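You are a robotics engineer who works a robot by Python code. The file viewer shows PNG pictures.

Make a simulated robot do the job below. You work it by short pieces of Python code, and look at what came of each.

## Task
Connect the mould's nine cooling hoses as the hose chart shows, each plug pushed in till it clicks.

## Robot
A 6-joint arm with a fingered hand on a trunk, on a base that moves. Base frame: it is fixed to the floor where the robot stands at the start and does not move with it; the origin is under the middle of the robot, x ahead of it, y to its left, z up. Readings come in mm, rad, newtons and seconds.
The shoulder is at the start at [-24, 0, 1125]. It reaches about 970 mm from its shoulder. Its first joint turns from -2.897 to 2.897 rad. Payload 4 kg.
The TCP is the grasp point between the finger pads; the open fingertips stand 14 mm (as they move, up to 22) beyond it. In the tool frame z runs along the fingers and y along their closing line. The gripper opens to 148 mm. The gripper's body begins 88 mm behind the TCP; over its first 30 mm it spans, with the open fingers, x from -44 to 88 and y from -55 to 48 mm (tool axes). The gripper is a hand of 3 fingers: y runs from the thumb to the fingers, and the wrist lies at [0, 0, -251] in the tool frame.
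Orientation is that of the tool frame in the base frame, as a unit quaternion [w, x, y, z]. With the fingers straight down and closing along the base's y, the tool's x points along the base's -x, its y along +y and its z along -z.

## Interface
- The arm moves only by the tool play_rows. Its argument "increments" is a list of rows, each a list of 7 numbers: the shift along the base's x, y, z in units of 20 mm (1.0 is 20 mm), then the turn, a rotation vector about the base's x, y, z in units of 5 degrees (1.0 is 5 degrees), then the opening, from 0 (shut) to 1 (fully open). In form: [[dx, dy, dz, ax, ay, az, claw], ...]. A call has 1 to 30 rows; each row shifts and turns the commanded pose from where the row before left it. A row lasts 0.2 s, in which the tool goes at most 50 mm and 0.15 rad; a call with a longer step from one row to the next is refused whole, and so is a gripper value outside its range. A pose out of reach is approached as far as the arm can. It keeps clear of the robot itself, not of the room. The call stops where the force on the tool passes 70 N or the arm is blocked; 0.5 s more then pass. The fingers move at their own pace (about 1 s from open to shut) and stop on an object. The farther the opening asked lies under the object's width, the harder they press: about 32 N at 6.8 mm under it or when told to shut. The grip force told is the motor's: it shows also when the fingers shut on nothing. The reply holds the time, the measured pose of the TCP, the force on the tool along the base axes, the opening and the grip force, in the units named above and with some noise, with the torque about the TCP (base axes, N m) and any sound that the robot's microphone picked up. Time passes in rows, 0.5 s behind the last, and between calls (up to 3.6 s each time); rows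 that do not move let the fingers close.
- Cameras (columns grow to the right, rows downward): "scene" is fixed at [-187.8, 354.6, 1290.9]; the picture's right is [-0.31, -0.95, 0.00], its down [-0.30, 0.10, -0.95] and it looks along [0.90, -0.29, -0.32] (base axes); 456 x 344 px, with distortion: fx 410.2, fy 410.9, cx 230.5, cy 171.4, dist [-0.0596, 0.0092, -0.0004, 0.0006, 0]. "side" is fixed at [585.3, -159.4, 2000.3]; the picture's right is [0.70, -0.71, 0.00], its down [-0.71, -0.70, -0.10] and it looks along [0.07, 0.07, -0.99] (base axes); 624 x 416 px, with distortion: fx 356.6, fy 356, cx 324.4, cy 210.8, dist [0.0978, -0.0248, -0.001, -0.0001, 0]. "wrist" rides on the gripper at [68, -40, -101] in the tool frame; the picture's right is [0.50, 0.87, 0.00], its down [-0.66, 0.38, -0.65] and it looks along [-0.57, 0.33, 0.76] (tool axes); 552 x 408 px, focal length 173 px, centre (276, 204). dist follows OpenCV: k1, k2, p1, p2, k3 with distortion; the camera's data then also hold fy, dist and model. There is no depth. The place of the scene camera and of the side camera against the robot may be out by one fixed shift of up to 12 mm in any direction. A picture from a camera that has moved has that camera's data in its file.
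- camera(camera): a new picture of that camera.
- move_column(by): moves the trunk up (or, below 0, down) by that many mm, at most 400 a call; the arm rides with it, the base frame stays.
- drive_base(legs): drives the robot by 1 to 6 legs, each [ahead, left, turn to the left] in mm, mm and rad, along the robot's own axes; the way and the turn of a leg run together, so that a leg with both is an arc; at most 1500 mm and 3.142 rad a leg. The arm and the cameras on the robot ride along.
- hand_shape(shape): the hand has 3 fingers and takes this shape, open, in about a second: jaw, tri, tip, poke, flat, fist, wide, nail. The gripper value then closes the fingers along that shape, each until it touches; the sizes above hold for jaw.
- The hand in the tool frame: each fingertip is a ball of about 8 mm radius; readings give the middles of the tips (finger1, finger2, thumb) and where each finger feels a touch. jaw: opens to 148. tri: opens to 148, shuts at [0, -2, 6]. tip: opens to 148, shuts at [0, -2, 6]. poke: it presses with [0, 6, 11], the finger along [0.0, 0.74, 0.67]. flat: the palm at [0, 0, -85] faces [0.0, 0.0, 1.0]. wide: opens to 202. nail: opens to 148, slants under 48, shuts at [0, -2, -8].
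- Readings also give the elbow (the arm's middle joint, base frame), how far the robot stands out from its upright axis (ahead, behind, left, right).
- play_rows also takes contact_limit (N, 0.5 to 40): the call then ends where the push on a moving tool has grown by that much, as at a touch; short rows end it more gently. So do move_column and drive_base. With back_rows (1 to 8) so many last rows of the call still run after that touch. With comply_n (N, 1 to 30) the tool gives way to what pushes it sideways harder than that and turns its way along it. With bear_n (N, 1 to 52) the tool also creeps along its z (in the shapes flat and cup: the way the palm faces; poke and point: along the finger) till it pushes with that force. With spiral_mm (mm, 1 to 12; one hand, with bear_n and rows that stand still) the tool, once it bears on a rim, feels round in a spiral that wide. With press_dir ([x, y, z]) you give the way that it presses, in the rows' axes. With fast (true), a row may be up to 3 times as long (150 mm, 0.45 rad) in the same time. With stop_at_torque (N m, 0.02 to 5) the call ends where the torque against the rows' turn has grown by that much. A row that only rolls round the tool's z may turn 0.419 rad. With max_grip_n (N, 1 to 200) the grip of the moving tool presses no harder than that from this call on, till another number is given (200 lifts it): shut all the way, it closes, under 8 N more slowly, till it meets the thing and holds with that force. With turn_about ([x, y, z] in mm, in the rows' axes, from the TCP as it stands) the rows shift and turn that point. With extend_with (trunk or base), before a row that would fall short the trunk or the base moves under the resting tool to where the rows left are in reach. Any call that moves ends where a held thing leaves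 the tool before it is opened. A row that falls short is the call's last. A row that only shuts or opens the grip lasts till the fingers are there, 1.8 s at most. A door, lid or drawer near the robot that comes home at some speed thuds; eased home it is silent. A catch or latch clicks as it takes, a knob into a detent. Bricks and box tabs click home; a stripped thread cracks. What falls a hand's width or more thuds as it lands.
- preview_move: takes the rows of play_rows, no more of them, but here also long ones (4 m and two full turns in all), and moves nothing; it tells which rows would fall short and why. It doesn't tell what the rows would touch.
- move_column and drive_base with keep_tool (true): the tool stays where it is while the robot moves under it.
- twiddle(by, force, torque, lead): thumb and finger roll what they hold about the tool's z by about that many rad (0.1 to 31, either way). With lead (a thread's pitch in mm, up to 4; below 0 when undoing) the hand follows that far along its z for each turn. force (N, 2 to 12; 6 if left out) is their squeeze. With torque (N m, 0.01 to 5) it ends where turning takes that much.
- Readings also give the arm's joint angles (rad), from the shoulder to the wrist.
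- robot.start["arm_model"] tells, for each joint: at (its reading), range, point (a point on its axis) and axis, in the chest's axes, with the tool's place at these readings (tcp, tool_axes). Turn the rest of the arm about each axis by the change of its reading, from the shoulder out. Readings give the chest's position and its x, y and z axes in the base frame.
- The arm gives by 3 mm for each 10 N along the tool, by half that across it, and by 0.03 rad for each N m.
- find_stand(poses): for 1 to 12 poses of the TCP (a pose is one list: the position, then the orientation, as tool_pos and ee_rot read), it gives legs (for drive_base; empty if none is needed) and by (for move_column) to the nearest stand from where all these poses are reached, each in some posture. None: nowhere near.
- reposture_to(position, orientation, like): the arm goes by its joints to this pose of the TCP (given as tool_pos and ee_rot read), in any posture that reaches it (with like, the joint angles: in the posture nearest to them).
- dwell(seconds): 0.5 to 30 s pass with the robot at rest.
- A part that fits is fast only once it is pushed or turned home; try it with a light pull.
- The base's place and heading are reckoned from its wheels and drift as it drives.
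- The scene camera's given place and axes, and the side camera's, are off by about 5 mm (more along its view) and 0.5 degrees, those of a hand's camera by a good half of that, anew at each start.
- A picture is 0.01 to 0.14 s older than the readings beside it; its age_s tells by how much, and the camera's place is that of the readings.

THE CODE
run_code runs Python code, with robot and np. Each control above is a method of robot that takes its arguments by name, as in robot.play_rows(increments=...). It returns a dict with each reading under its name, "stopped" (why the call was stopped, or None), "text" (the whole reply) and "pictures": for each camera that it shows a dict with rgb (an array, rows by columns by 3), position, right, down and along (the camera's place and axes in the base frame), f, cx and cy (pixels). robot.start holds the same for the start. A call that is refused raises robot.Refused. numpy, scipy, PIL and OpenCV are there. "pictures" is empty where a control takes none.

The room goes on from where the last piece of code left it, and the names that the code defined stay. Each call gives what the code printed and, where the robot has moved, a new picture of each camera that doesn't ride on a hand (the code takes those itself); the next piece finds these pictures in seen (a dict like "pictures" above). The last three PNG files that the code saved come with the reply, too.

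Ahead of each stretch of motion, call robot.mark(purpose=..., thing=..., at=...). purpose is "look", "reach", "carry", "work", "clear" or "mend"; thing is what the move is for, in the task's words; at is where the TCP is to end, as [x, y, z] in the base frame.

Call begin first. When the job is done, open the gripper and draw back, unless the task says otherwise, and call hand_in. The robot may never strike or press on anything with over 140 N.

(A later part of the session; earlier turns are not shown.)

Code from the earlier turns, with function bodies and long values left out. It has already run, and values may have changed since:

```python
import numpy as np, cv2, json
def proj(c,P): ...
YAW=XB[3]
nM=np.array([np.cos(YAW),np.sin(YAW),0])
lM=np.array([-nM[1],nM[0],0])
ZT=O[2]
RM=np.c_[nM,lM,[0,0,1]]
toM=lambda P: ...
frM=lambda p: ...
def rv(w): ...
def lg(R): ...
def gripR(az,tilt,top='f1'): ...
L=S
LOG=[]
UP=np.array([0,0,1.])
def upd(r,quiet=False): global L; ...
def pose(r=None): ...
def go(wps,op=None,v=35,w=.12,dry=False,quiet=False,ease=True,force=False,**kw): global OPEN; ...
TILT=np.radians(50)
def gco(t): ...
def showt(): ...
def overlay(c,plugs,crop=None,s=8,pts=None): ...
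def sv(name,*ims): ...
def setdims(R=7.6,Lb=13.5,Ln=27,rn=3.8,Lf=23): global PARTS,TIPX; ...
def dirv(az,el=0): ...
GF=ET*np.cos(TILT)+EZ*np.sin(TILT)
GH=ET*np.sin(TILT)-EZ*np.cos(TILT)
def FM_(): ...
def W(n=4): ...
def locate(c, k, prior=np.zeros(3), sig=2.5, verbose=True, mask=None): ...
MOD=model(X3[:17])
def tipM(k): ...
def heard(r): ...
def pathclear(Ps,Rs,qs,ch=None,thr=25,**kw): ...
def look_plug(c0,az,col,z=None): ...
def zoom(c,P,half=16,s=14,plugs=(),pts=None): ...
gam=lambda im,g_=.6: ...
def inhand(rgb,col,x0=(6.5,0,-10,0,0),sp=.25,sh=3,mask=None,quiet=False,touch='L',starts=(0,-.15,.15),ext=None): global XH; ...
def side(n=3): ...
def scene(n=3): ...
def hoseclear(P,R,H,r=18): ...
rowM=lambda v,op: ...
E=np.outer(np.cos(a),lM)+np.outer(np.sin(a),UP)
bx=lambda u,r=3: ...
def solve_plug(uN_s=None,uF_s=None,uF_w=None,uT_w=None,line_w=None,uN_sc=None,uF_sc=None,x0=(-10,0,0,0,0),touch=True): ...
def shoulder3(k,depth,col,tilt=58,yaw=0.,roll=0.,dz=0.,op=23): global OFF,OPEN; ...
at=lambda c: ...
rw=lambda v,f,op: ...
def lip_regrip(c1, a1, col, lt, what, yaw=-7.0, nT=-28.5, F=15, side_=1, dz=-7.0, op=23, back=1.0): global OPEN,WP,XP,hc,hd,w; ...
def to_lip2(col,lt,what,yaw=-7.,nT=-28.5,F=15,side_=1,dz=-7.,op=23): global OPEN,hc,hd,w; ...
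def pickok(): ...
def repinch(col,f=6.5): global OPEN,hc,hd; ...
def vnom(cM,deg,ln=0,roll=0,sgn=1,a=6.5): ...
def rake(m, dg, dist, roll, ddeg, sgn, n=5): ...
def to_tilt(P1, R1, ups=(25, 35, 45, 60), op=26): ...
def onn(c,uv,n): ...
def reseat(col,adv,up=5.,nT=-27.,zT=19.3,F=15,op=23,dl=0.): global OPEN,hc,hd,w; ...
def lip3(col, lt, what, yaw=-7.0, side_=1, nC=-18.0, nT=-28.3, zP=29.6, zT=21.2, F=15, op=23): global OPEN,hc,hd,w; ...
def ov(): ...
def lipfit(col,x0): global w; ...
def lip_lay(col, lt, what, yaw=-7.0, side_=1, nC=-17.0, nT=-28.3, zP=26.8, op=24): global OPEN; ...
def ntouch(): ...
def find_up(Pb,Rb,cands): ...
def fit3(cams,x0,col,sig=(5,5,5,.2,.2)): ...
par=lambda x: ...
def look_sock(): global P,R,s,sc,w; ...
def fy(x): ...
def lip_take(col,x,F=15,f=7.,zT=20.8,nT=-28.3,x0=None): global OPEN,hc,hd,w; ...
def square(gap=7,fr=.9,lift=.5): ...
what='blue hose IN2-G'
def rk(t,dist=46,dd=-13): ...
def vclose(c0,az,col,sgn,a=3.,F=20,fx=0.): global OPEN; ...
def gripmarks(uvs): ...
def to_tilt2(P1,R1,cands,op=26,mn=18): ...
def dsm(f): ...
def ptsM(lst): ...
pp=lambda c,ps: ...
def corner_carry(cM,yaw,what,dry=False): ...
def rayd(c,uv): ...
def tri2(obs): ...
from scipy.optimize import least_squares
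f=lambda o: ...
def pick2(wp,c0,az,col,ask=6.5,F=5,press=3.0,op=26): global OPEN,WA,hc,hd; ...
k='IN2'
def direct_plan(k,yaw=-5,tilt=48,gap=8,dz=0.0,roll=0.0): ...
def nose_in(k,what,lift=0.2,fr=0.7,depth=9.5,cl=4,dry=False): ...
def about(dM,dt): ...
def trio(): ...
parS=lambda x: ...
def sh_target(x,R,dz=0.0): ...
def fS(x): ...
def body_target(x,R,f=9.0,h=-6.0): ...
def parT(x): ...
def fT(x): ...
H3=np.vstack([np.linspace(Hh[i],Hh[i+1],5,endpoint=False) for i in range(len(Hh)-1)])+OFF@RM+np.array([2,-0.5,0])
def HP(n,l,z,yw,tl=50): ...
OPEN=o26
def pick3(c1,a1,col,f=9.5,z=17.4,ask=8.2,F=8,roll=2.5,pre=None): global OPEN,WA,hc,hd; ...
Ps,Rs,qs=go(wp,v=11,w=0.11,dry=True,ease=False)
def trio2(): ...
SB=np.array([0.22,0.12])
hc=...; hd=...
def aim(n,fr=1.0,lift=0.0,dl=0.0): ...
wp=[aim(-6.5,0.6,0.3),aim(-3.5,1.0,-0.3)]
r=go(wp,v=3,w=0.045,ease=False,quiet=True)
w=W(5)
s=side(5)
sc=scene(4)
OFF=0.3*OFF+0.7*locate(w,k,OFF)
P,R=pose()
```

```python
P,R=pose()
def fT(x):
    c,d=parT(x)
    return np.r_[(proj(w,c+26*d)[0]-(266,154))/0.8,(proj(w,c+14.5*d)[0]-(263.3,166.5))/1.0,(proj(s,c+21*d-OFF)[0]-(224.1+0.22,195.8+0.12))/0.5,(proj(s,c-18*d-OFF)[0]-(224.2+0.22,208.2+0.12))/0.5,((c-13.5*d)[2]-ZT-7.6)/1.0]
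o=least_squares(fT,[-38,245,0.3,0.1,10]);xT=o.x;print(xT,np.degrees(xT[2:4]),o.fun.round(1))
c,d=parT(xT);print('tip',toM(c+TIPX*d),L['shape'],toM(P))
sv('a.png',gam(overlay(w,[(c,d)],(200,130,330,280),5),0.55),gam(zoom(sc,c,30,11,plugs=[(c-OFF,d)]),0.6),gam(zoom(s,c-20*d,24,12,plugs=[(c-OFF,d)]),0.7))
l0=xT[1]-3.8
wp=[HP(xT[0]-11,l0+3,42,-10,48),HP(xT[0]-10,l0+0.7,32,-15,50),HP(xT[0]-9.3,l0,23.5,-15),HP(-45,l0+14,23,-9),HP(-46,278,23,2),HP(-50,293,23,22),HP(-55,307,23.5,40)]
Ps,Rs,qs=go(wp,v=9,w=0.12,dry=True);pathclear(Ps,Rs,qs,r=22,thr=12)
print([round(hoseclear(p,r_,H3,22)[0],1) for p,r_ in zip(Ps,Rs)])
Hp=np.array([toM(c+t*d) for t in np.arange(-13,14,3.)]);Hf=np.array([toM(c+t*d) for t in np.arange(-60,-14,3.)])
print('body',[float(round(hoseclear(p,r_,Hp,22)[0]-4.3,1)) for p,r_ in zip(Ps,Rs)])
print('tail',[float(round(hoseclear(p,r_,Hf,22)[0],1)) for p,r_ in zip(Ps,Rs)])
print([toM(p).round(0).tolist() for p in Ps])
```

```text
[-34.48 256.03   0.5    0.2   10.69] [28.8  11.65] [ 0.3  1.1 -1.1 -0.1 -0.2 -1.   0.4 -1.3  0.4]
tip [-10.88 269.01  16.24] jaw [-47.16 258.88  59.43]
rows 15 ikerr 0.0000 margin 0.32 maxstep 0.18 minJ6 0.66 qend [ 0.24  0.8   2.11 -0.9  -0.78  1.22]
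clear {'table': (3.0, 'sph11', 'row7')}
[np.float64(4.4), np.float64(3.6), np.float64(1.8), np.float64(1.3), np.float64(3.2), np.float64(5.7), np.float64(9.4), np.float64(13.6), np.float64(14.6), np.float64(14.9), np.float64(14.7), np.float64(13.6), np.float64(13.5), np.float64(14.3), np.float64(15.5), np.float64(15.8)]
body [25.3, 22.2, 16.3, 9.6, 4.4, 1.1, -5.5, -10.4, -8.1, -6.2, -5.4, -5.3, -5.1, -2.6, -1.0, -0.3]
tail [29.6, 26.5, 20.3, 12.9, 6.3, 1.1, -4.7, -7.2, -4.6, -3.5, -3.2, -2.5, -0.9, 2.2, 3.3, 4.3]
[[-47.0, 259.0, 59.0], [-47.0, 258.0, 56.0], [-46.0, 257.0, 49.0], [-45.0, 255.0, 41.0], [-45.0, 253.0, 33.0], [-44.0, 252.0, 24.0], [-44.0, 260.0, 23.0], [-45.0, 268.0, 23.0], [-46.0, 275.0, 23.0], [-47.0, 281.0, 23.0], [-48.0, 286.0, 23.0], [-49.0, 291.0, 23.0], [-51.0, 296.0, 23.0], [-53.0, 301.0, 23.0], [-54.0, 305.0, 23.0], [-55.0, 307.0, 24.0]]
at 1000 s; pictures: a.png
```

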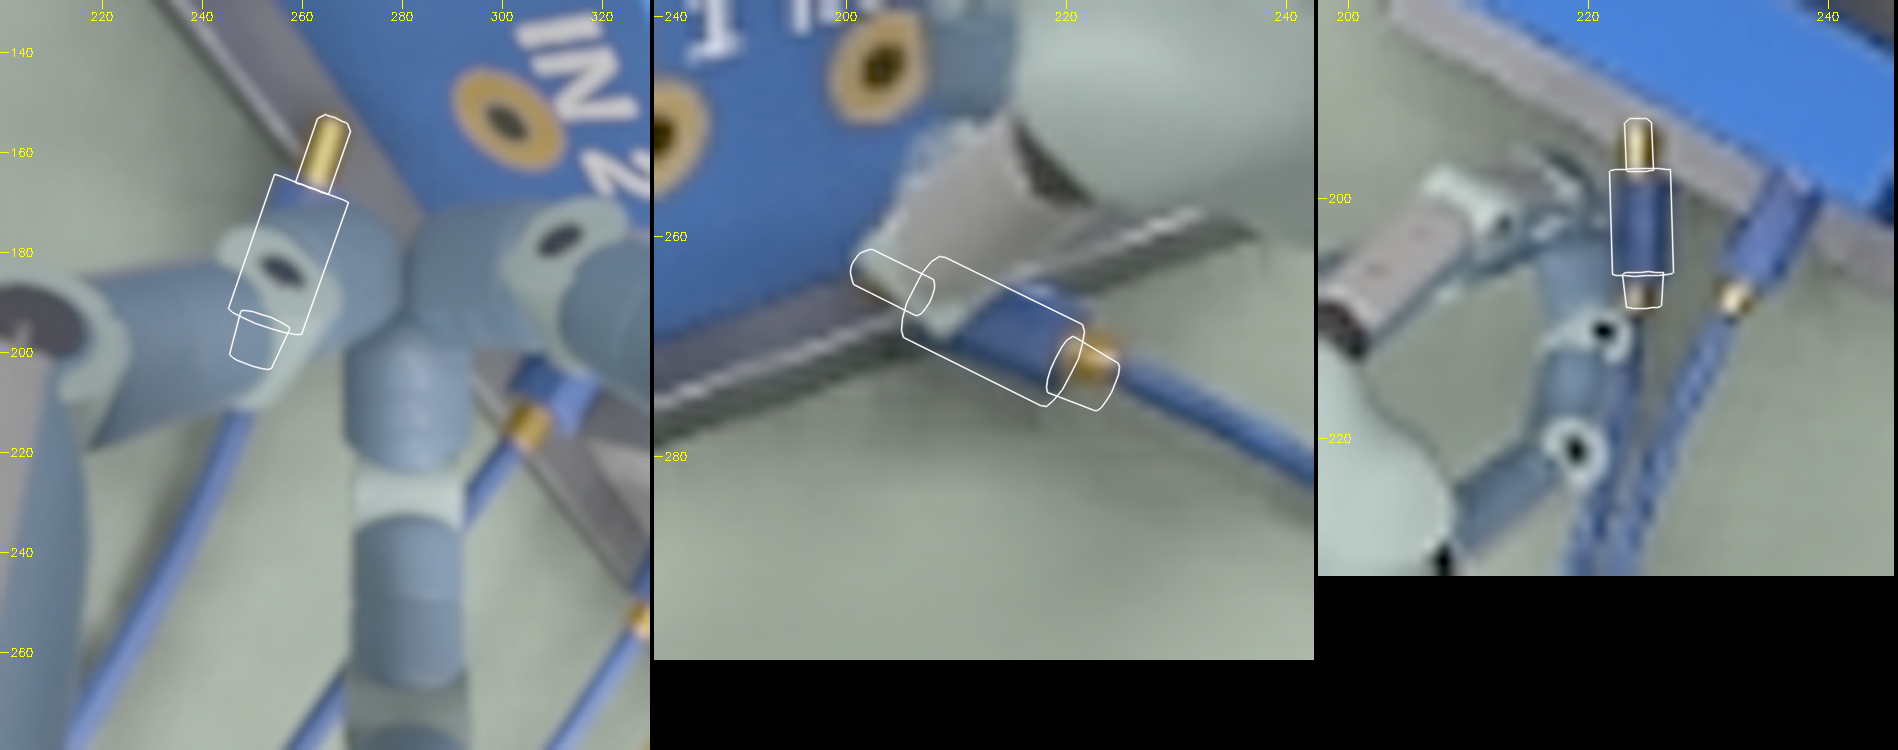

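```python
import types
def consts(co):
    out=list(co.co_names)
    for c in co.co_consts:
        if hasattr(c,'co_code'): out+=consts(c)
        else: out.append(c)
    return out
fs=[(n,f) for n,f in list(globals().items()) if isinstance(f,types.FunctionType) and f.__code__.co_filename.startswith(('code','<string'))]
print([(n,f.__code__.co_filename) for n,f in fs if any(isinstance(c,str) and ('nail' in c or 'hand_shape' in c) for c in consts(f.__code__))])
print([(n,f.__code__.co_filename[4:]) for n,f in fs])
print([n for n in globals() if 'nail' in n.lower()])
print(L['text'])
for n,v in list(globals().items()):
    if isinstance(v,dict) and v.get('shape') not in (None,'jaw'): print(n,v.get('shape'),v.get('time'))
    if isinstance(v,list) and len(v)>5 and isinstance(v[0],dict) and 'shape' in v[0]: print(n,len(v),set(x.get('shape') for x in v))
```

```text
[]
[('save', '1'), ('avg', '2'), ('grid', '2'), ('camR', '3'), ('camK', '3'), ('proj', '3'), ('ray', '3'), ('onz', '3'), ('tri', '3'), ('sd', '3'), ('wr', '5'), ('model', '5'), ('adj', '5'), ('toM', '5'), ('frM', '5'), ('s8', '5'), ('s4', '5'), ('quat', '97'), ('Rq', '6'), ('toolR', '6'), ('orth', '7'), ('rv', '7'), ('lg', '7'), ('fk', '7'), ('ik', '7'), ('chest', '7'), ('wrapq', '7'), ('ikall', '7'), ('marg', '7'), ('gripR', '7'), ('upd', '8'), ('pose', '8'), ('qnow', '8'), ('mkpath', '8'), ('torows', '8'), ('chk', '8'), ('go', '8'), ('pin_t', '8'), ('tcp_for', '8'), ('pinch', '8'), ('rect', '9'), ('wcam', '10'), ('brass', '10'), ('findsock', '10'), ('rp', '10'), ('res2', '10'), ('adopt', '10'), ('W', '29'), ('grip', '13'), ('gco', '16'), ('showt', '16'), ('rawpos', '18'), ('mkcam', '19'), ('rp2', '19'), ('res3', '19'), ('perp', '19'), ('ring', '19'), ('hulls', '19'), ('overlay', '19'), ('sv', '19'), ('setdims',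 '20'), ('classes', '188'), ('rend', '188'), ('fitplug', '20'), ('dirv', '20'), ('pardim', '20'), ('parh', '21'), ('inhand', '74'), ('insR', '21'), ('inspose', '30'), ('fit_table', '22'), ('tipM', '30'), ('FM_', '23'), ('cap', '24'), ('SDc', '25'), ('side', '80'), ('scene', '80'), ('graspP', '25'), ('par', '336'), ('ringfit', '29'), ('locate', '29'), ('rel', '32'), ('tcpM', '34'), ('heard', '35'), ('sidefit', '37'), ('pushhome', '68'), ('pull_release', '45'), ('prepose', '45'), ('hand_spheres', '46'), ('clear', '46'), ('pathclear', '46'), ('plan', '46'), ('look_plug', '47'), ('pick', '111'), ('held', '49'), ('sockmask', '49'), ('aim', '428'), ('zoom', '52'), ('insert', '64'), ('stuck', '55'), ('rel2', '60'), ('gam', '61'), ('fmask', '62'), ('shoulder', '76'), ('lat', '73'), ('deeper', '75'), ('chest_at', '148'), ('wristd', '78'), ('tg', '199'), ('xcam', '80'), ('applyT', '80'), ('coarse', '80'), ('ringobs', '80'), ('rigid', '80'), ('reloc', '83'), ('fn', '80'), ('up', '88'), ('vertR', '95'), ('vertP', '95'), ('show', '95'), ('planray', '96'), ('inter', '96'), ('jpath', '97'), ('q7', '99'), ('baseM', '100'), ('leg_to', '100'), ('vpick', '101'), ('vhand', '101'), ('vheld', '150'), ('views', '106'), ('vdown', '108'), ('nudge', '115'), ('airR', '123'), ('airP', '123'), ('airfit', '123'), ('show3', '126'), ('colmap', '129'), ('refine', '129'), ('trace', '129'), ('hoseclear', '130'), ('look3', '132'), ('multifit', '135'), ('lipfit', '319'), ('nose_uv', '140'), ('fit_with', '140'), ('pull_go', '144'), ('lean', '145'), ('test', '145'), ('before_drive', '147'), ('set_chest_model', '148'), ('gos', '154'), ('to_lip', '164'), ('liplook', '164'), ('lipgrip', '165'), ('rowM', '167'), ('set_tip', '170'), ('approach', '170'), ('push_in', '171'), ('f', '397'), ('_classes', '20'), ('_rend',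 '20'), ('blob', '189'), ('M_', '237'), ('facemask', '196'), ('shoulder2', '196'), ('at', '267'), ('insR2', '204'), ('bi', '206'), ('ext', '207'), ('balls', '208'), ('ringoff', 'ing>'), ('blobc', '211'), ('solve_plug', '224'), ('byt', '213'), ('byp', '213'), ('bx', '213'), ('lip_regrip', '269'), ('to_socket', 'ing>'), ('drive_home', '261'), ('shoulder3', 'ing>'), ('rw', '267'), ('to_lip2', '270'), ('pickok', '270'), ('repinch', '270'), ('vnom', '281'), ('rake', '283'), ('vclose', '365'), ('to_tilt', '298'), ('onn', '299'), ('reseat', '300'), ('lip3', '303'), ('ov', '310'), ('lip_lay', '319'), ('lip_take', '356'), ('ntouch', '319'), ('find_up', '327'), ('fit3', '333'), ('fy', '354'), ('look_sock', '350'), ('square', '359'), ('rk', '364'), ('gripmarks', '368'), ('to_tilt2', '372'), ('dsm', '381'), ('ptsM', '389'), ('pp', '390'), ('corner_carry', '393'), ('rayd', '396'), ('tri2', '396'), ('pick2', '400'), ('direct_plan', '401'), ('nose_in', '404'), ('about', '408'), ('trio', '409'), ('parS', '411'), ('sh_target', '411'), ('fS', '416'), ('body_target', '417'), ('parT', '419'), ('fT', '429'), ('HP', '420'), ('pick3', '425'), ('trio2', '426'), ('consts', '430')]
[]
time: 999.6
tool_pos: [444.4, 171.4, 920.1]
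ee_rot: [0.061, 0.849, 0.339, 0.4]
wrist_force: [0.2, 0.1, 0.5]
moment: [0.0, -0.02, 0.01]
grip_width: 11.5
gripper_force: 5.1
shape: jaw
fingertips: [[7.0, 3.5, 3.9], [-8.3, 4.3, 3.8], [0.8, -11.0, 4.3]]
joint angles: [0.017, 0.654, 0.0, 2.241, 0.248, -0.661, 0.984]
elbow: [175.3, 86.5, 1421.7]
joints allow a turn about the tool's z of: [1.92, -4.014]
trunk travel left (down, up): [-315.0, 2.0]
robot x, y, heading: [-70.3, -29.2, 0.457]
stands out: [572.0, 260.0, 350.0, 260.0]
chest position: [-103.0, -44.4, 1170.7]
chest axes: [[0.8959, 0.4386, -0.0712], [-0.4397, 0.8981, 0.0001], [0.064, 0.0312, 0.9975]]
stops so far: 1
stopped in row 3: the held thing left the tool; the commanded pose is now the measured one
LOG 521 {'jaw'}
at 1000 s; pictures: none, as the robot has not moved
```

```python
robot.mark(purpose='mend',thing=what+', fallen plug swept clear of the IN3 hose',at=list(map(float,wp[-1][0])))
r=go(wp,op=30/148,v=9,w=0.12,quiet=True)
print(r['stopped'],toM(pose()[0]),FM_().round(1),heard(r));showt()
c1,a1,im,w=look_plug(frM(np.array([-53,303,7.6])),YAW+np.radians(44),'B')
s=side(3)
sv('a.png',im,gam(zoom(s,c1,16,18,plugs=[(c1-OFF*np.array([1,1,0]),dirv(a1))]),0.7))
```

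```text
None [-56.2  305.57  23.43] [0.8 0.3 0.8] []
tips(f,s,h) [[19.1, -0.6, 13.8], [-2.6, 20.3, -12.6], [-2.7, -20.6, -12.4]] touch []
wrist fit M [-59.95 295.73   7.6 ] dir 48.3 moved [-7.  -7.3  0. ] err 0.365 dP [ 0.81 -0.73  1.97]
at 1004 s; pictures: scene, side, a.png
```

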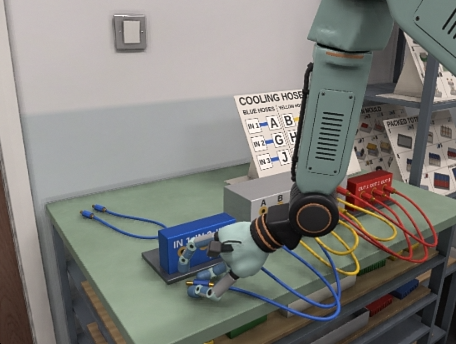

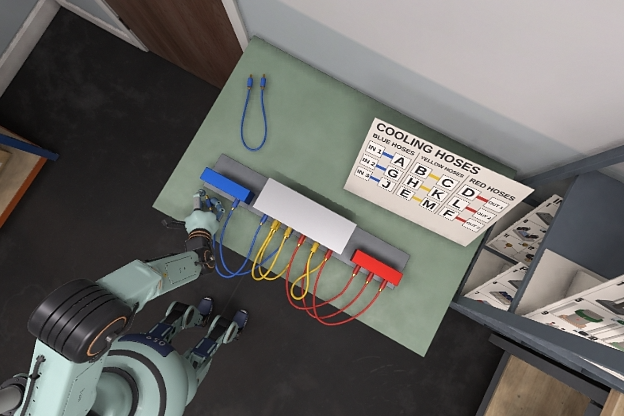

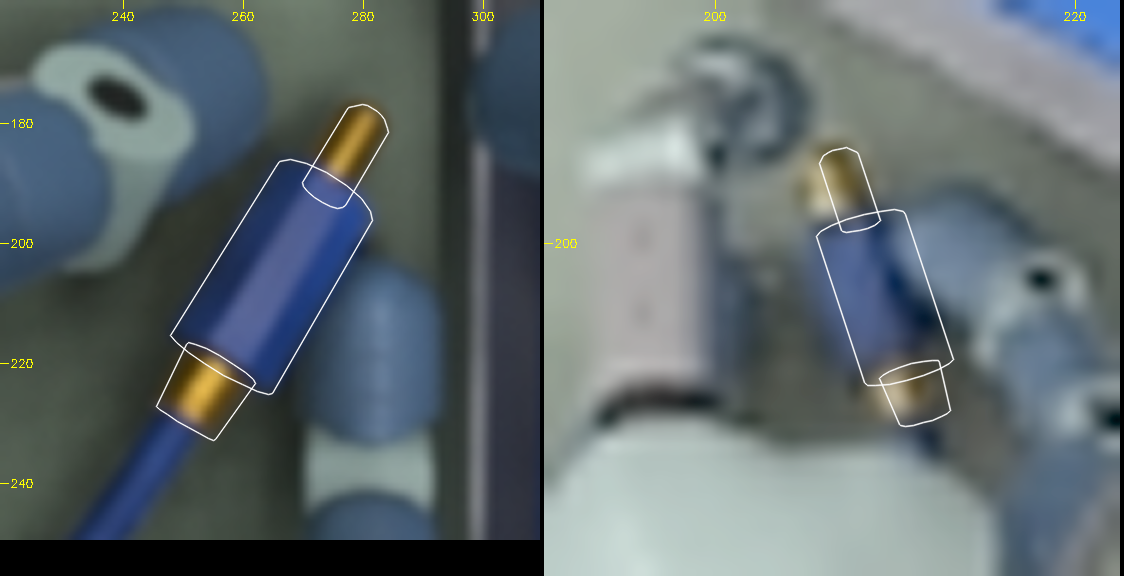

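```python
def pick4(c1,a1,col,f=9.0,z=16.6,ask=6.5,F=5,roll=0.0,pre=None,rel_=0.0,op=26):
    global OPEN,hc,hd,WA
    d=dirv(a1);ah=a1+np.radians(rel_);Rg=rv(dirv(ah)*np.radians(roll))@gripR(ah,TILT)
    Pg=np.array(c1)-f*d;Pg[2]=ZT+z
    r=go((pre or [])+[(Pg+7*UP,Rg),(Pg+3.5*UP,Rg),(Pg,Rg)],op=op/148,v=(9 if pre else 4),quiet=True)
    P,R=pose();print('down',((P-Pg)@RM).round(1),FM_().round(1));showt()
    e=(Pg-P)@RM;e[:2]=0;e[2]=np.clip(e[2]+0.3,-2.5,0.0) if FM_()[2]<8 else 0
    OPEN=ask/148
    rows=([rowM(e,op/148)] if e[2]<-0.7 else [])+[rowM([0,0,-0.4],OPEN)]+[rowM([0,0,0],OPEN)]*3
    r=upd(robot.play_rows(increments=rows,max_grip_n=F),True);print('grip',r['gripper_force'],r['grip_width'],FM_().round(1),r['stopped'],'tcp z %.1f'%toM(pose()[0])[2]);showt()
    WA=W(4)
    hc,hd,im=inhand(WA['rgb'],col,x0=(f,0,-10.5,0,0),sp=0.02)
    return im
P,R=pose()
Pg=c1-9*dirv(a1);Pg[2]=ZT+16.6
print(toM(Pg),hoseclear(Pg,gripR(a1-np.radians(6),TILT),H3,21))
robot.mark(purpose='reach',thing=what+', its free plug',at=list(map(float,Pg)))
im=pick4(c1,a1,'B',rel_=-6,pre=[(P+(Pg-P)*0.55+6*UP,gripR(a1-np.radians(7),TILT))],f=9.5)
sv('a.png',im)
```

```text
[-65.95 289.02  16.6 ] (np.float64(-2.4), 18, array([-87.17, 207.46,  42.94]))
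down [-0.6  1.2  0.9] [-1.   2.   8.4]
tips(f,s,h) [[18.7, 0.3, 12.0], [-2.5, 17.3, -10.4], [-2.8, -16.5, -10.4]] touch [None, [-1.5, 20.6, -19.2], [1.8, -14.9, -19.7]]
grip 5.1 15.6 [-1.1  0.7  5.1] None tcp z 17.3
tips(f,s,h) [[10.0, -0.2, 5.9], [0.8, 14.2, -9.1], [-0.8, -11.7, -8.7]] touch [[14.1, -0.0, -1.3], [0.4, 10.2, -9.1], [0.9, -6.9, -13.4]]
in hand [  9.86   0.67 -10.82] yaw,pitch [-6.18  1.78] tip [37.19 -2.29 -9.97] alts [(0.151, 1.8)] res [-0.05 -3.4 ]
at 1006 s; pictures: scene, side, a.png
```

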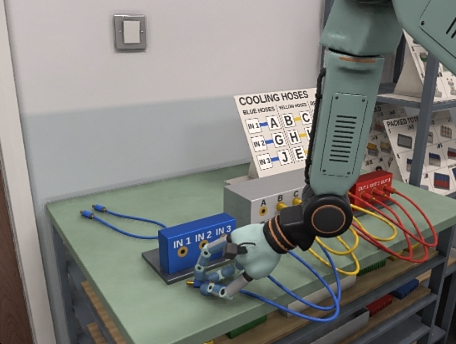

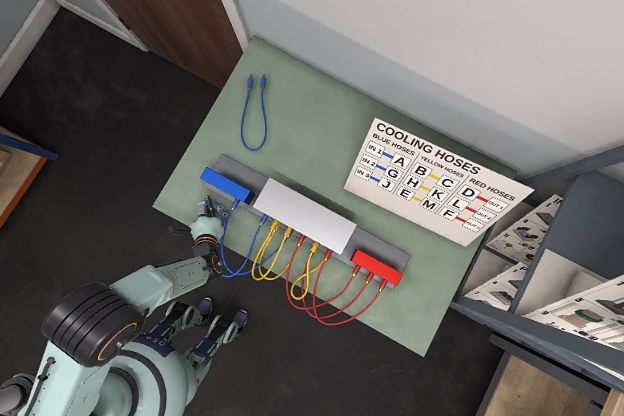

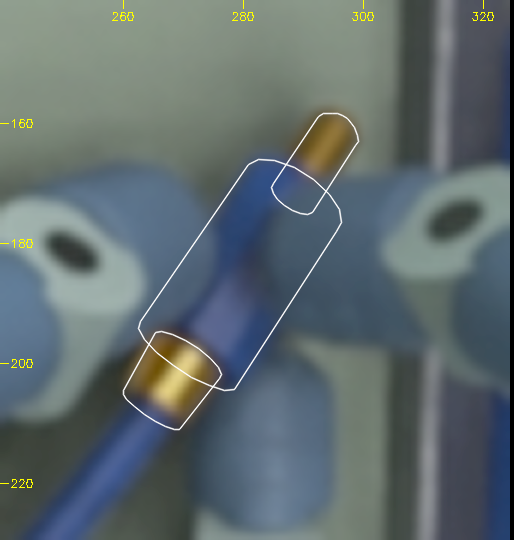

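```python
print([(x['time'],x.get('grip_width')) for x in LOG[-32:]])
pinch_=0.5*GF-10.7*GH
GS=np.cross(GH,GF) if gco(np.cross(GH,GF))[1]>0 else np.cross(GF,GH)
pp_,yy_=np.radians(7.5),np.radians(-7.5)
hdp=GF*np.cos(pp_)*np.cos(yy_)+GS*np.cos(pp_)*np.sin(yy_)+GH*np.sin(pp_)
hcp=pinch_+1.5*GS+hdp*8.3
print(gco(hcp),gco(hdp))
def direct_plan2(k,hc,hd,gap=5.5,dz=1.7):
    P,R=pose()
    R2=gripR(YAW,np.radians(48));R2=rv(np.cross(R2@hd,nM))@R2;R2=rv(np.cross(R2@hd,nM))@R2
    P2=MOD[k]+OFF-gap*nM+dz*UP-R2@(hc+TIPX*hd)
    d=(P2-P)@RM
    Rf=lambda f:rv(lg(R2@R.T)*f)@R
    return [(P+RM@np.array([0,0,6.]),Rf(0.02)),(P+RM@np.array([d[0]*0.15,d[1]*0.45,d[2]*0.62]),Rf(0.52)),(P2+RM@np.array([-9,-d[1]*0.05,-1.0]),Rf(0.97)),(P2,R2)]
OFF=RM@np.array([-4.6,2.4,1.6])
wp=direct_plan2(k,hcp,hdp)
Ps,Rs,qs=go(wp,v=11,w=0.13,dry=True,ease=False);pathclear(Ps,Rs,qs,r=14,thr=15)
print([((p+r_@(hcp+TIPX*hdp)-MOD[k]-OFF)@RM).round(0).tolist() for p,r_ in zip(Ps,Rs)])
print([round(float(np.linalg.norm(lg(a@b.T))),3) for a,b in zip(Rs[1:],Rs[:-1])],np.degrees(np.arccos(-Rs[-1][2,2])))
```

```text
[(953.9, 27.0), (955.6, 25.4), (957.9, 25.8), (959.1, 25.8), (960.7, 25.7), (961.9, 15.5), (964.4, 15.4), (965.3, 21.6), (966.9, 24.8), (968.3, 26.7), (969.7, 13.1), (971.8, 12.9), (974.4, 13.7), (975.6, 12.0), (977.2, 22.6), (978.5, 7.4), (979.2, 25.5), (981.0, 28.9), (983.5, 0.0), (986.9, 30.1), (989.0, 30.1), (989.6, 26.2), (990.9, 26.6), (992.3, 15.6), (994.4, 27.5), (995.3, 24.5), (996.6, 18.2), (998.7, 17.6), (999.6, 11.5), (1003.6, 30.4), (1005.1, 26.8), (1006.1, 15.6)]
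[ 8.66  0.43 -9.62] [ 0.98 -0.13  0.13]
rows 8 ikerr 0.0002 margin 0.31 maxstep 0.26 minJ6 0.49 qend [-0.01  0.63  2.18  0.45 -0.49  0.87]
clear {'table': (0.3, 'sph11', 'row0')}
[[-37.0, 56.0, -38.0], [-35.0, 54.0, -29.0], [-32.0, 47.0, -23.0], [-29.0, 39.0, -18.0], [-25.0, 30.0, -13.0], [-23.0, 21.0, -8.0], [-20.0, 11.0, -3.0], [-15.0, 3.0, 1.0], [-5.0, -0.0, 2.0]]
[0.073, 0.126, 0.126, 0.126, 0.126, 0.126, 0.126, 0.044] 42.484078944003116
at 1006 s; pictures: none, as the robot has not moved
```

```python
robot.mark(purpose='carry',thing=what+', plug to IN2',at=list(map(float,wp[-1][0])))
r=go(wp,v=11,w=0.13,quiet=True,ease=False)
print(r['stopped'],FM_(),r['grip_width'],r['gripper_force'],heard(r),r['time']);showt()
w=W(4);s=side(4);sc=scene(3)
OFF=0.2*OFF+0.8*locate(w,k,OFF)
hc,hd=hcp,hdp
print(tipM(k),(pose()[1]@hd)@RM)
P,R=pose()
ov()
trio2()
```

```text
None [0.18 0.26 0.3 ] 14.0 2.5 [] 1008.2
tips(f,s,h) [[8.1, -0.1, 5.3], [0.8, 14.2, -9.1], [0.0, -13.5, -9.7]] touch [[12.4, -0.2, -2.3], [0.4, 9.1, -8.7], [1.0, -5.6, -9.7]]
rings [('IN1', [2.0, 1.5], np.float64(10.65), 45), ('IN2', [1.7, 1.7], np.float64(10.66), 20)] off M [-5.2   2.33  2.57] res 0.3 dP [ 1.   -2.29  1.25]
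[-5.75  2.23 -0.73] [1. 0. 0.]
at 1008 s; pictures: scene, side, b.png, a.png
```

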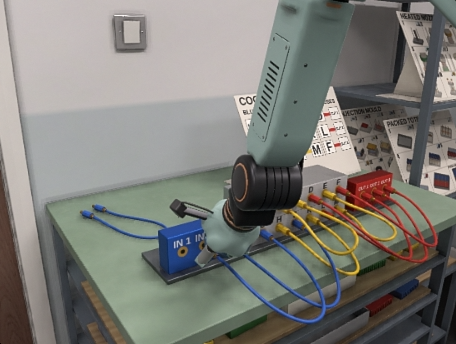

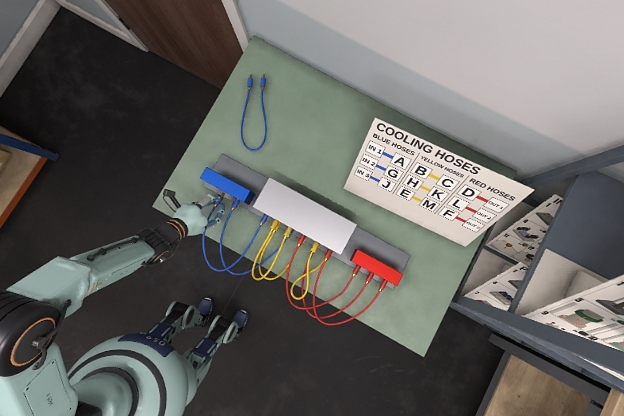

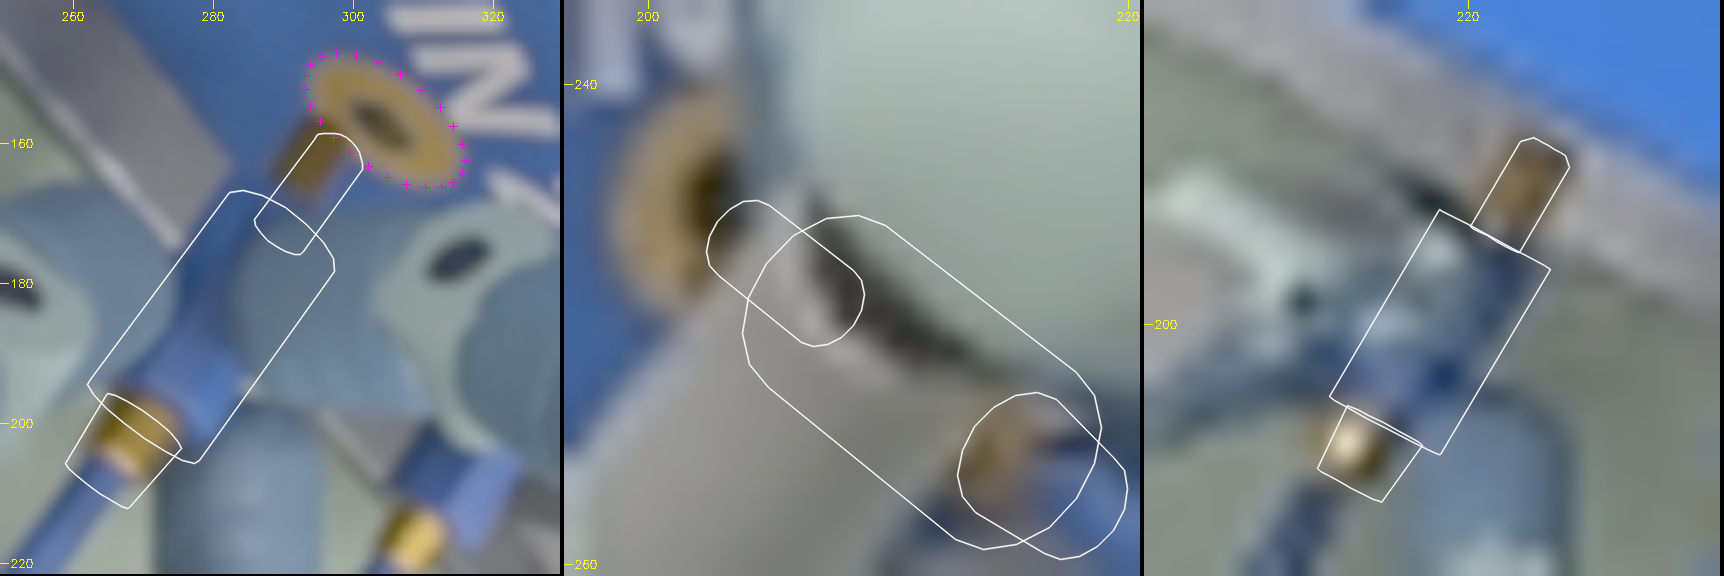

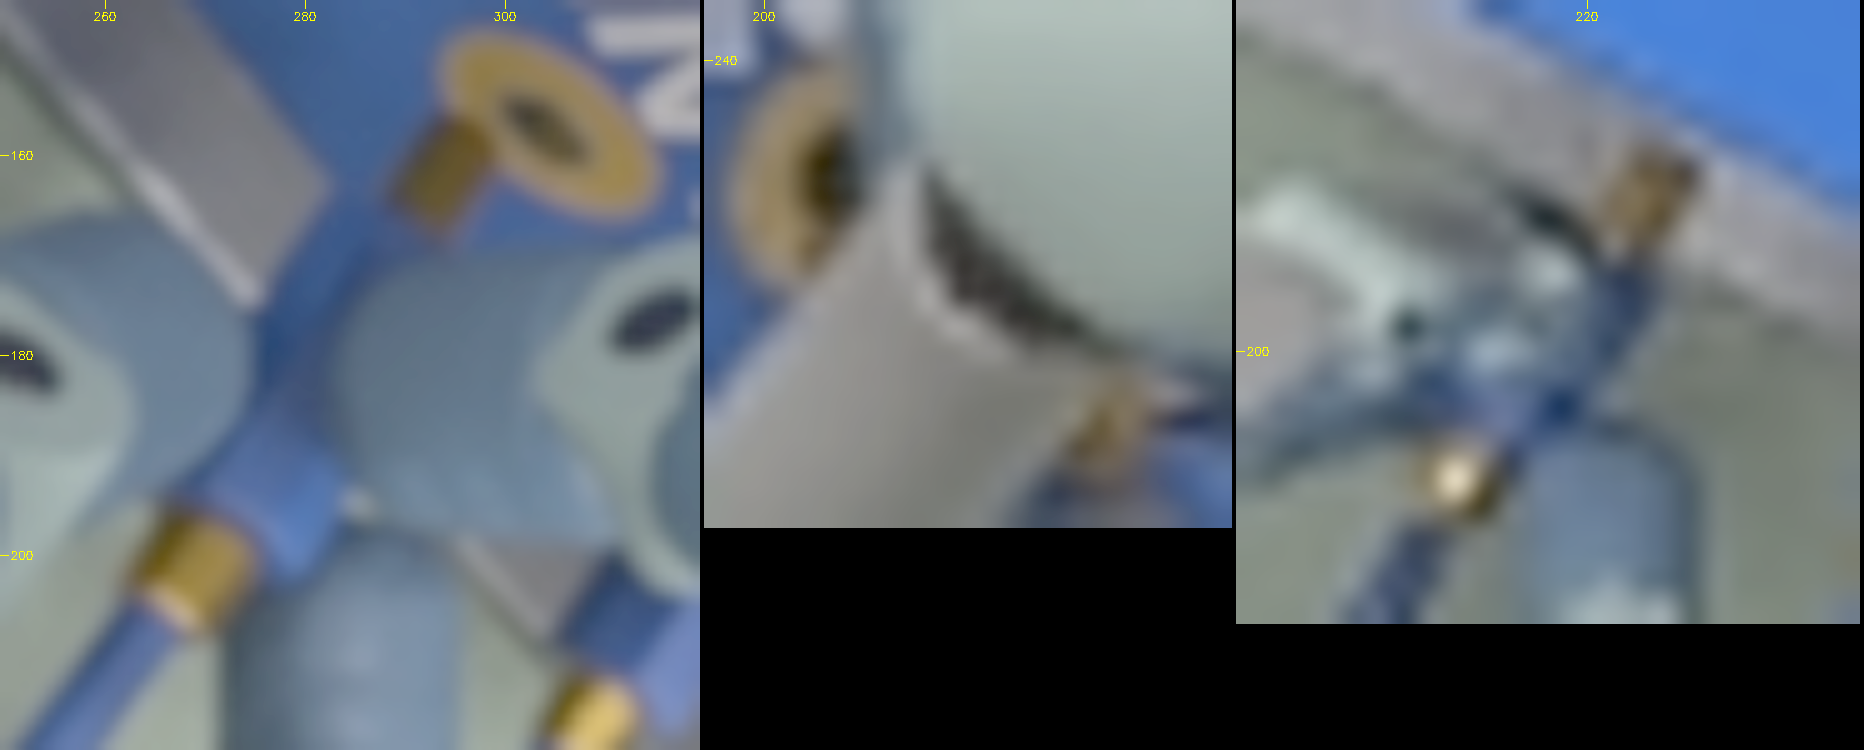

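```python
hc,hd=solve_plug(uN_s=np.array((222.2,194.2))+SB,uF_s=np.array((215.2,205.0))+SB,uF_w=(268.8,201.3),uT_w=(295.9,159.0),uF_sc=(214.6,255.3),x0=(-5,2,0,0,0))
P,R=pose()
ov()
sv('a.png',gam(overlay(w,[],(278,142,318,182),20),0.5),gam(overlay(w,[(P+R@hc,R@hd)],(278,142,318,182),20,proj(w,np.vstack([MOD[k]+OFF+10.6*E,MOD[k]+OFF+3.8*E]))),0.5))
```

```text
tip [-4.7  2.5 -4.5] yaw,pitch [-0.9 -7.2] res [ 0.9 -0.3  0.5 -0.9  0.4  0.3  0.2  0.   2.7  0.2 -0.   1.5 -2. ] sd [0.4 0.6 0.8]
in hand [ 9.9 -0.5 -9.8] [ 0.99 -0.11  0.  ]
at 1008 s; pictures: b.png, a.png
```

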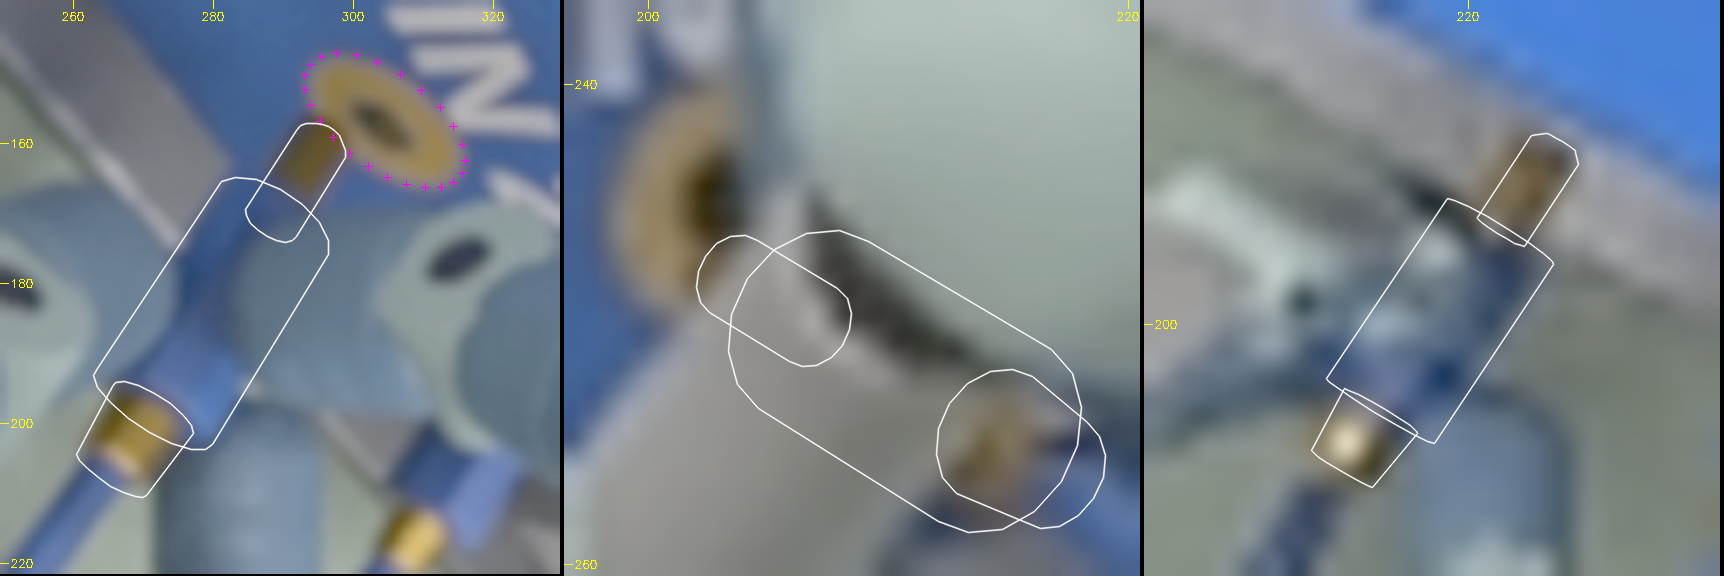

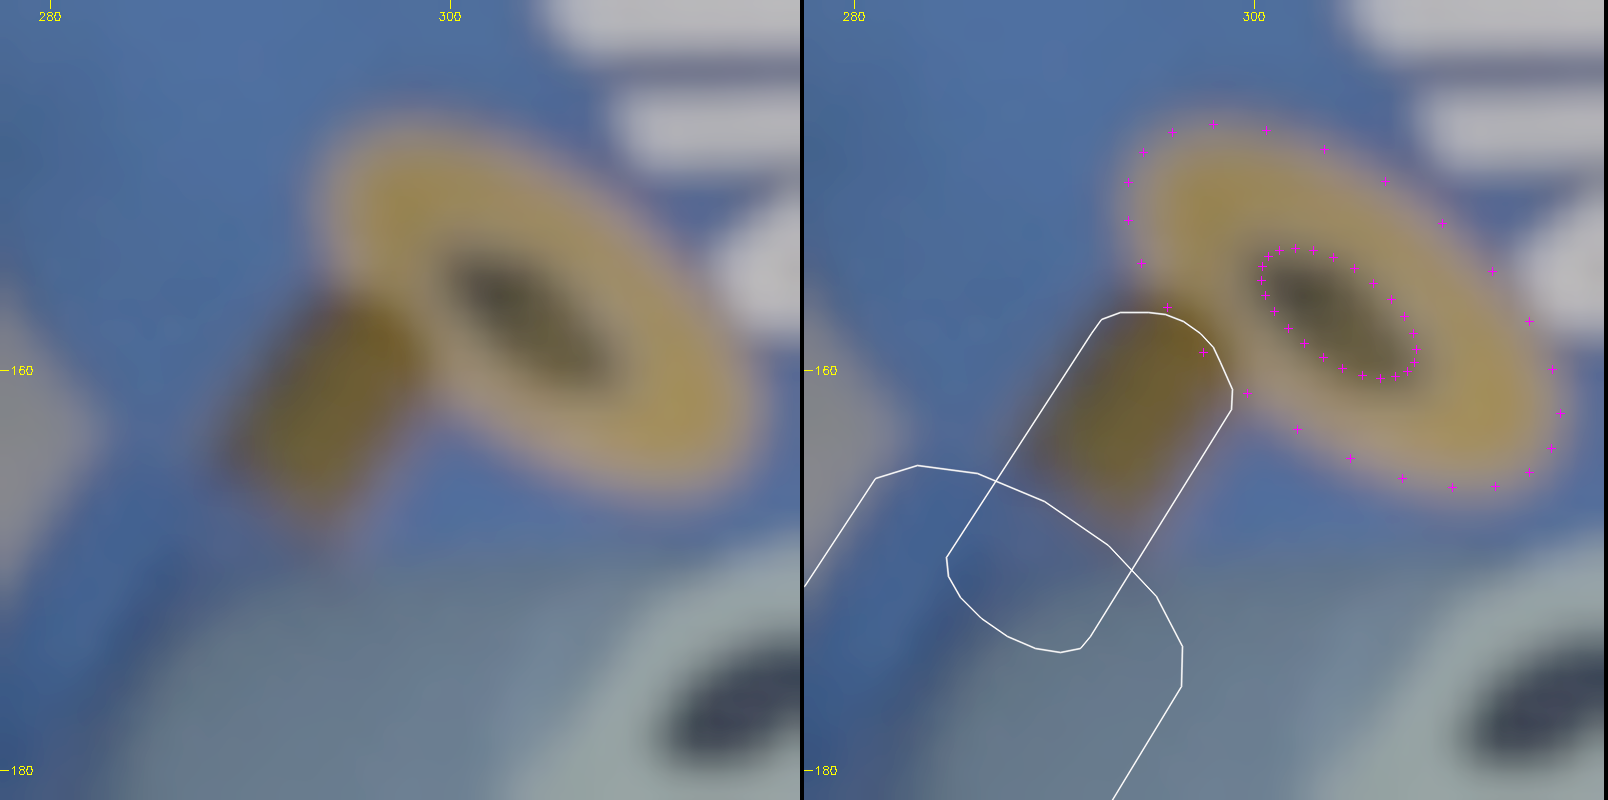

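```python
wp=[aim(-4.6,0.55,-1.6,0.8),aim(-3.2,0.95,0.0)]
Ps,Rs,qs=go(wp,v=4,w=0.06,ease=False,dry=True);print(len(Ps))
robot.mark(purpose='work',thing=what+', plug into IN2',at=list(map(float,aim(7)[0])))
r=go(wp,v=4,w=0.06,ease=False,quiet=True)
print(r['stopped'],FM_(),r['grip_width'],r['gripper_force'],r['time']);showt()
w=W(4);s=side(4);sc=scene(3)
OFF=0.2*OFF+0.8*locate(w,k,OFF)
print(tipM(k),(pose()[1]@hd)@RM)
P,R=pose()
ov()
sv('a.png',gam(overlay(w,[],(278,142,318,182),20),0.5),gam(overlay(w,[(P+R@hc,R@hd)],(278,142,318,182),20,proj(w,np.vstack([MOD[k]+OFF+10.6*E,MOD[k]+OFF+3.8*E]))),0.5))
```

```text
rows 3 ikerr 0.0000 margin 0.33 maxstep 0.07 minJ6 0.49 qend [-0.01  0.67  2.24  0.33 -0.7   0.98]
4
None [-0.75 -0.4  -0.7 ] 14.9 2.7 1009.3
tips(f,s,h) [[9.4, 0.0, 5.9], [0.8, 14.2, -9.1], [0.0, -13.5, -9.7]] touch [[12.8, 0.7, -2.1], [0.0, 10.2, -10.1], [-0.6, -6.0, -9.4]]
rings [('IN1', [2.5, 4.0], np.float64(10.51), 45), ('IN2', [2.6, 4.2], np.float64(10.57), 25)] off M [-4.85  2.38  3.89] res 0.3 dP [-0.72 -0.43  1.05]
[-2.55 -0.7   0.5 ] [ 1.    0.   -0.01]
at 1009 s; pictures: scene, side, b.png, a.png
```

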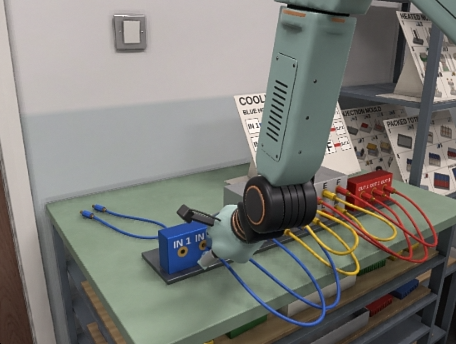

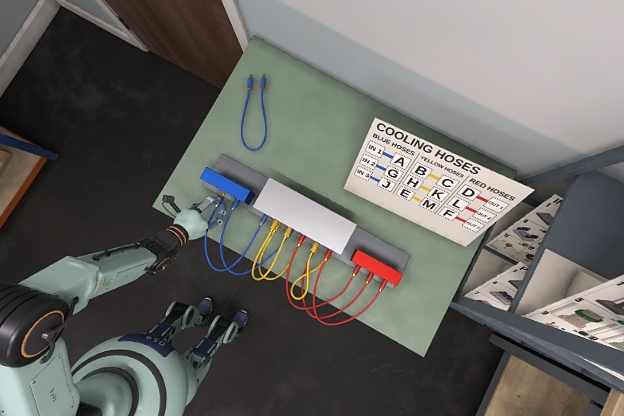

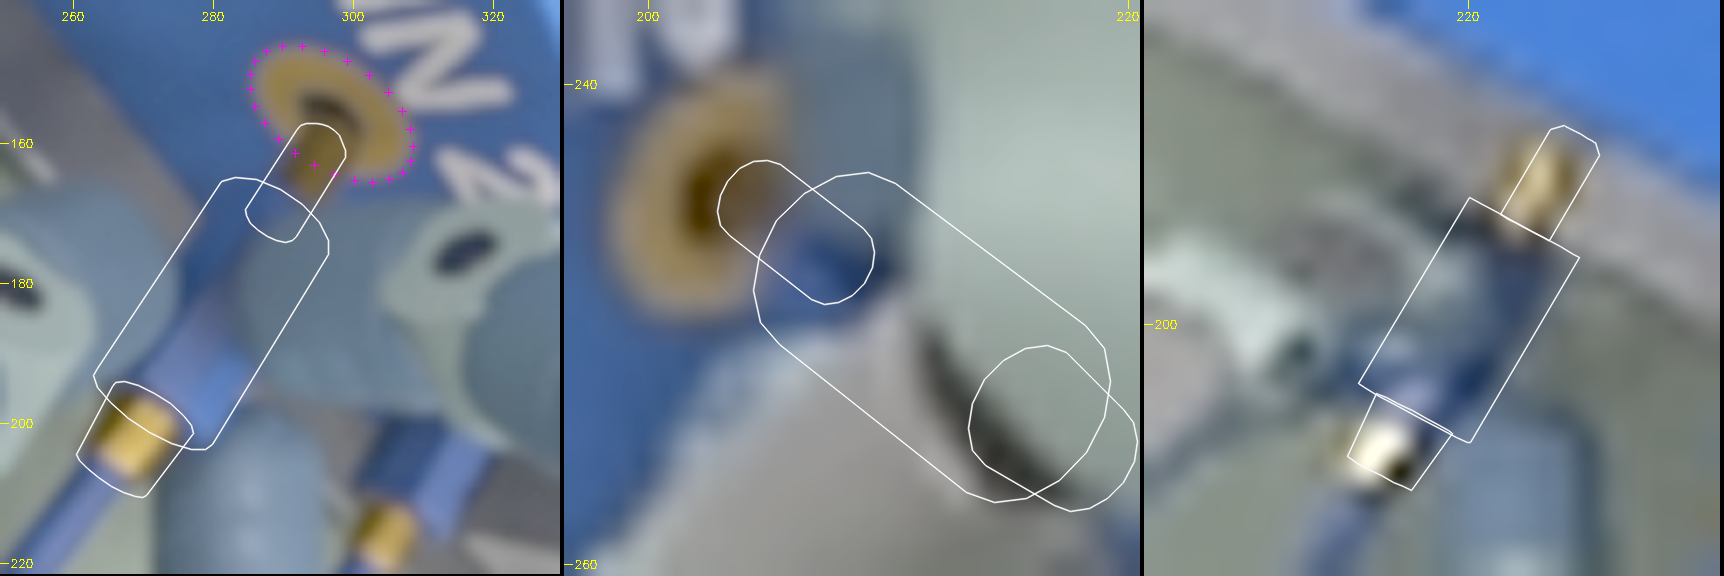

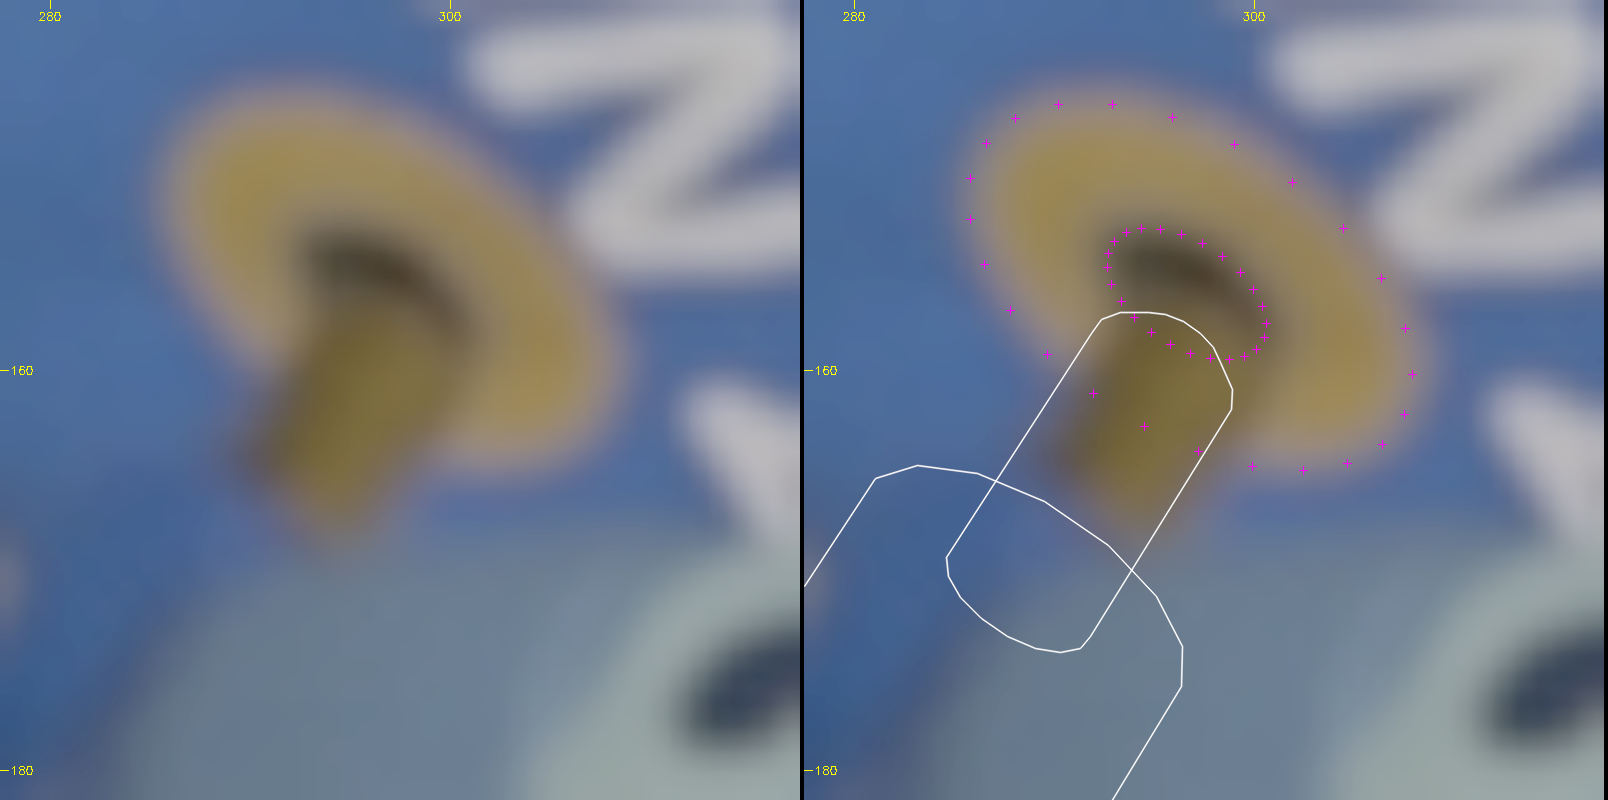

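```python
hcB,hdB=hc.copy(),hd.copy()
hc,hd=solve_plug(uN_s=np.array((222.85,194.25))+SB,uF_s=np.array((216.45,205.1))+SB,uF_w=(268.7,202.0),uT_w=(297.2,159.3),x0=(-3,0,0,0,0))
hcC,hdC=hc.copy(),hd.copy()
hc,hd=solve_plug(uN_s=np.array((222.85,194.25))+SB*2,uF_s=np.array((216.45,205.1))+SB*2,uF_w=(268.7,202.0),uT_w=(297.2,159.3),x0=(-3,0,0,0,0),touch=False)
hc,hd=hcC,hdC
P,R=pose()
ov()
sv('a.png',gam(overlay(w,[(P+R@hc,R@hd)],(278,142,318,182),16,proj(w,np.vstack([MOD[k]+OFF+10.6*E,MOD[k]+OFF+3.8*E]))),0.5),gam(zoom(sc,MOD[k]-6*nM,7,44),0.55),gam(zoom(sc,MOD[k]-6*nM,7,44,plugs=[(P+R@hc-OFF,R@hd)],pts=proj(sc,MOD[k]+10.6*E)),0.55))
```

```text
tip [-3.4 -0.5  2.4] yaw,pitch [1.4 2.9] res [ 0.8 -1.   1.7  0.3 -0.1  1.1 -0.1  0.2 -0.4  1.9 -0.2] sd [0.4 0.6 0.8]
in hand [ 9.2  0.  -9.5] [ 0.99 -0.14  0.06]
tip [-3.4 -0.8  2.2] yaw,pitch [-0.1  1.6] res [ 0.  -1.3  0.  -0.5 -0.2  0.5 -0.2  0.7] sd [0.4 0.6 0.8]
in hand [ 9.  -0.4 -9.1] [ 0.99 -0.11  0.04]
at 1009 s; pictures: b.png, a.png
```

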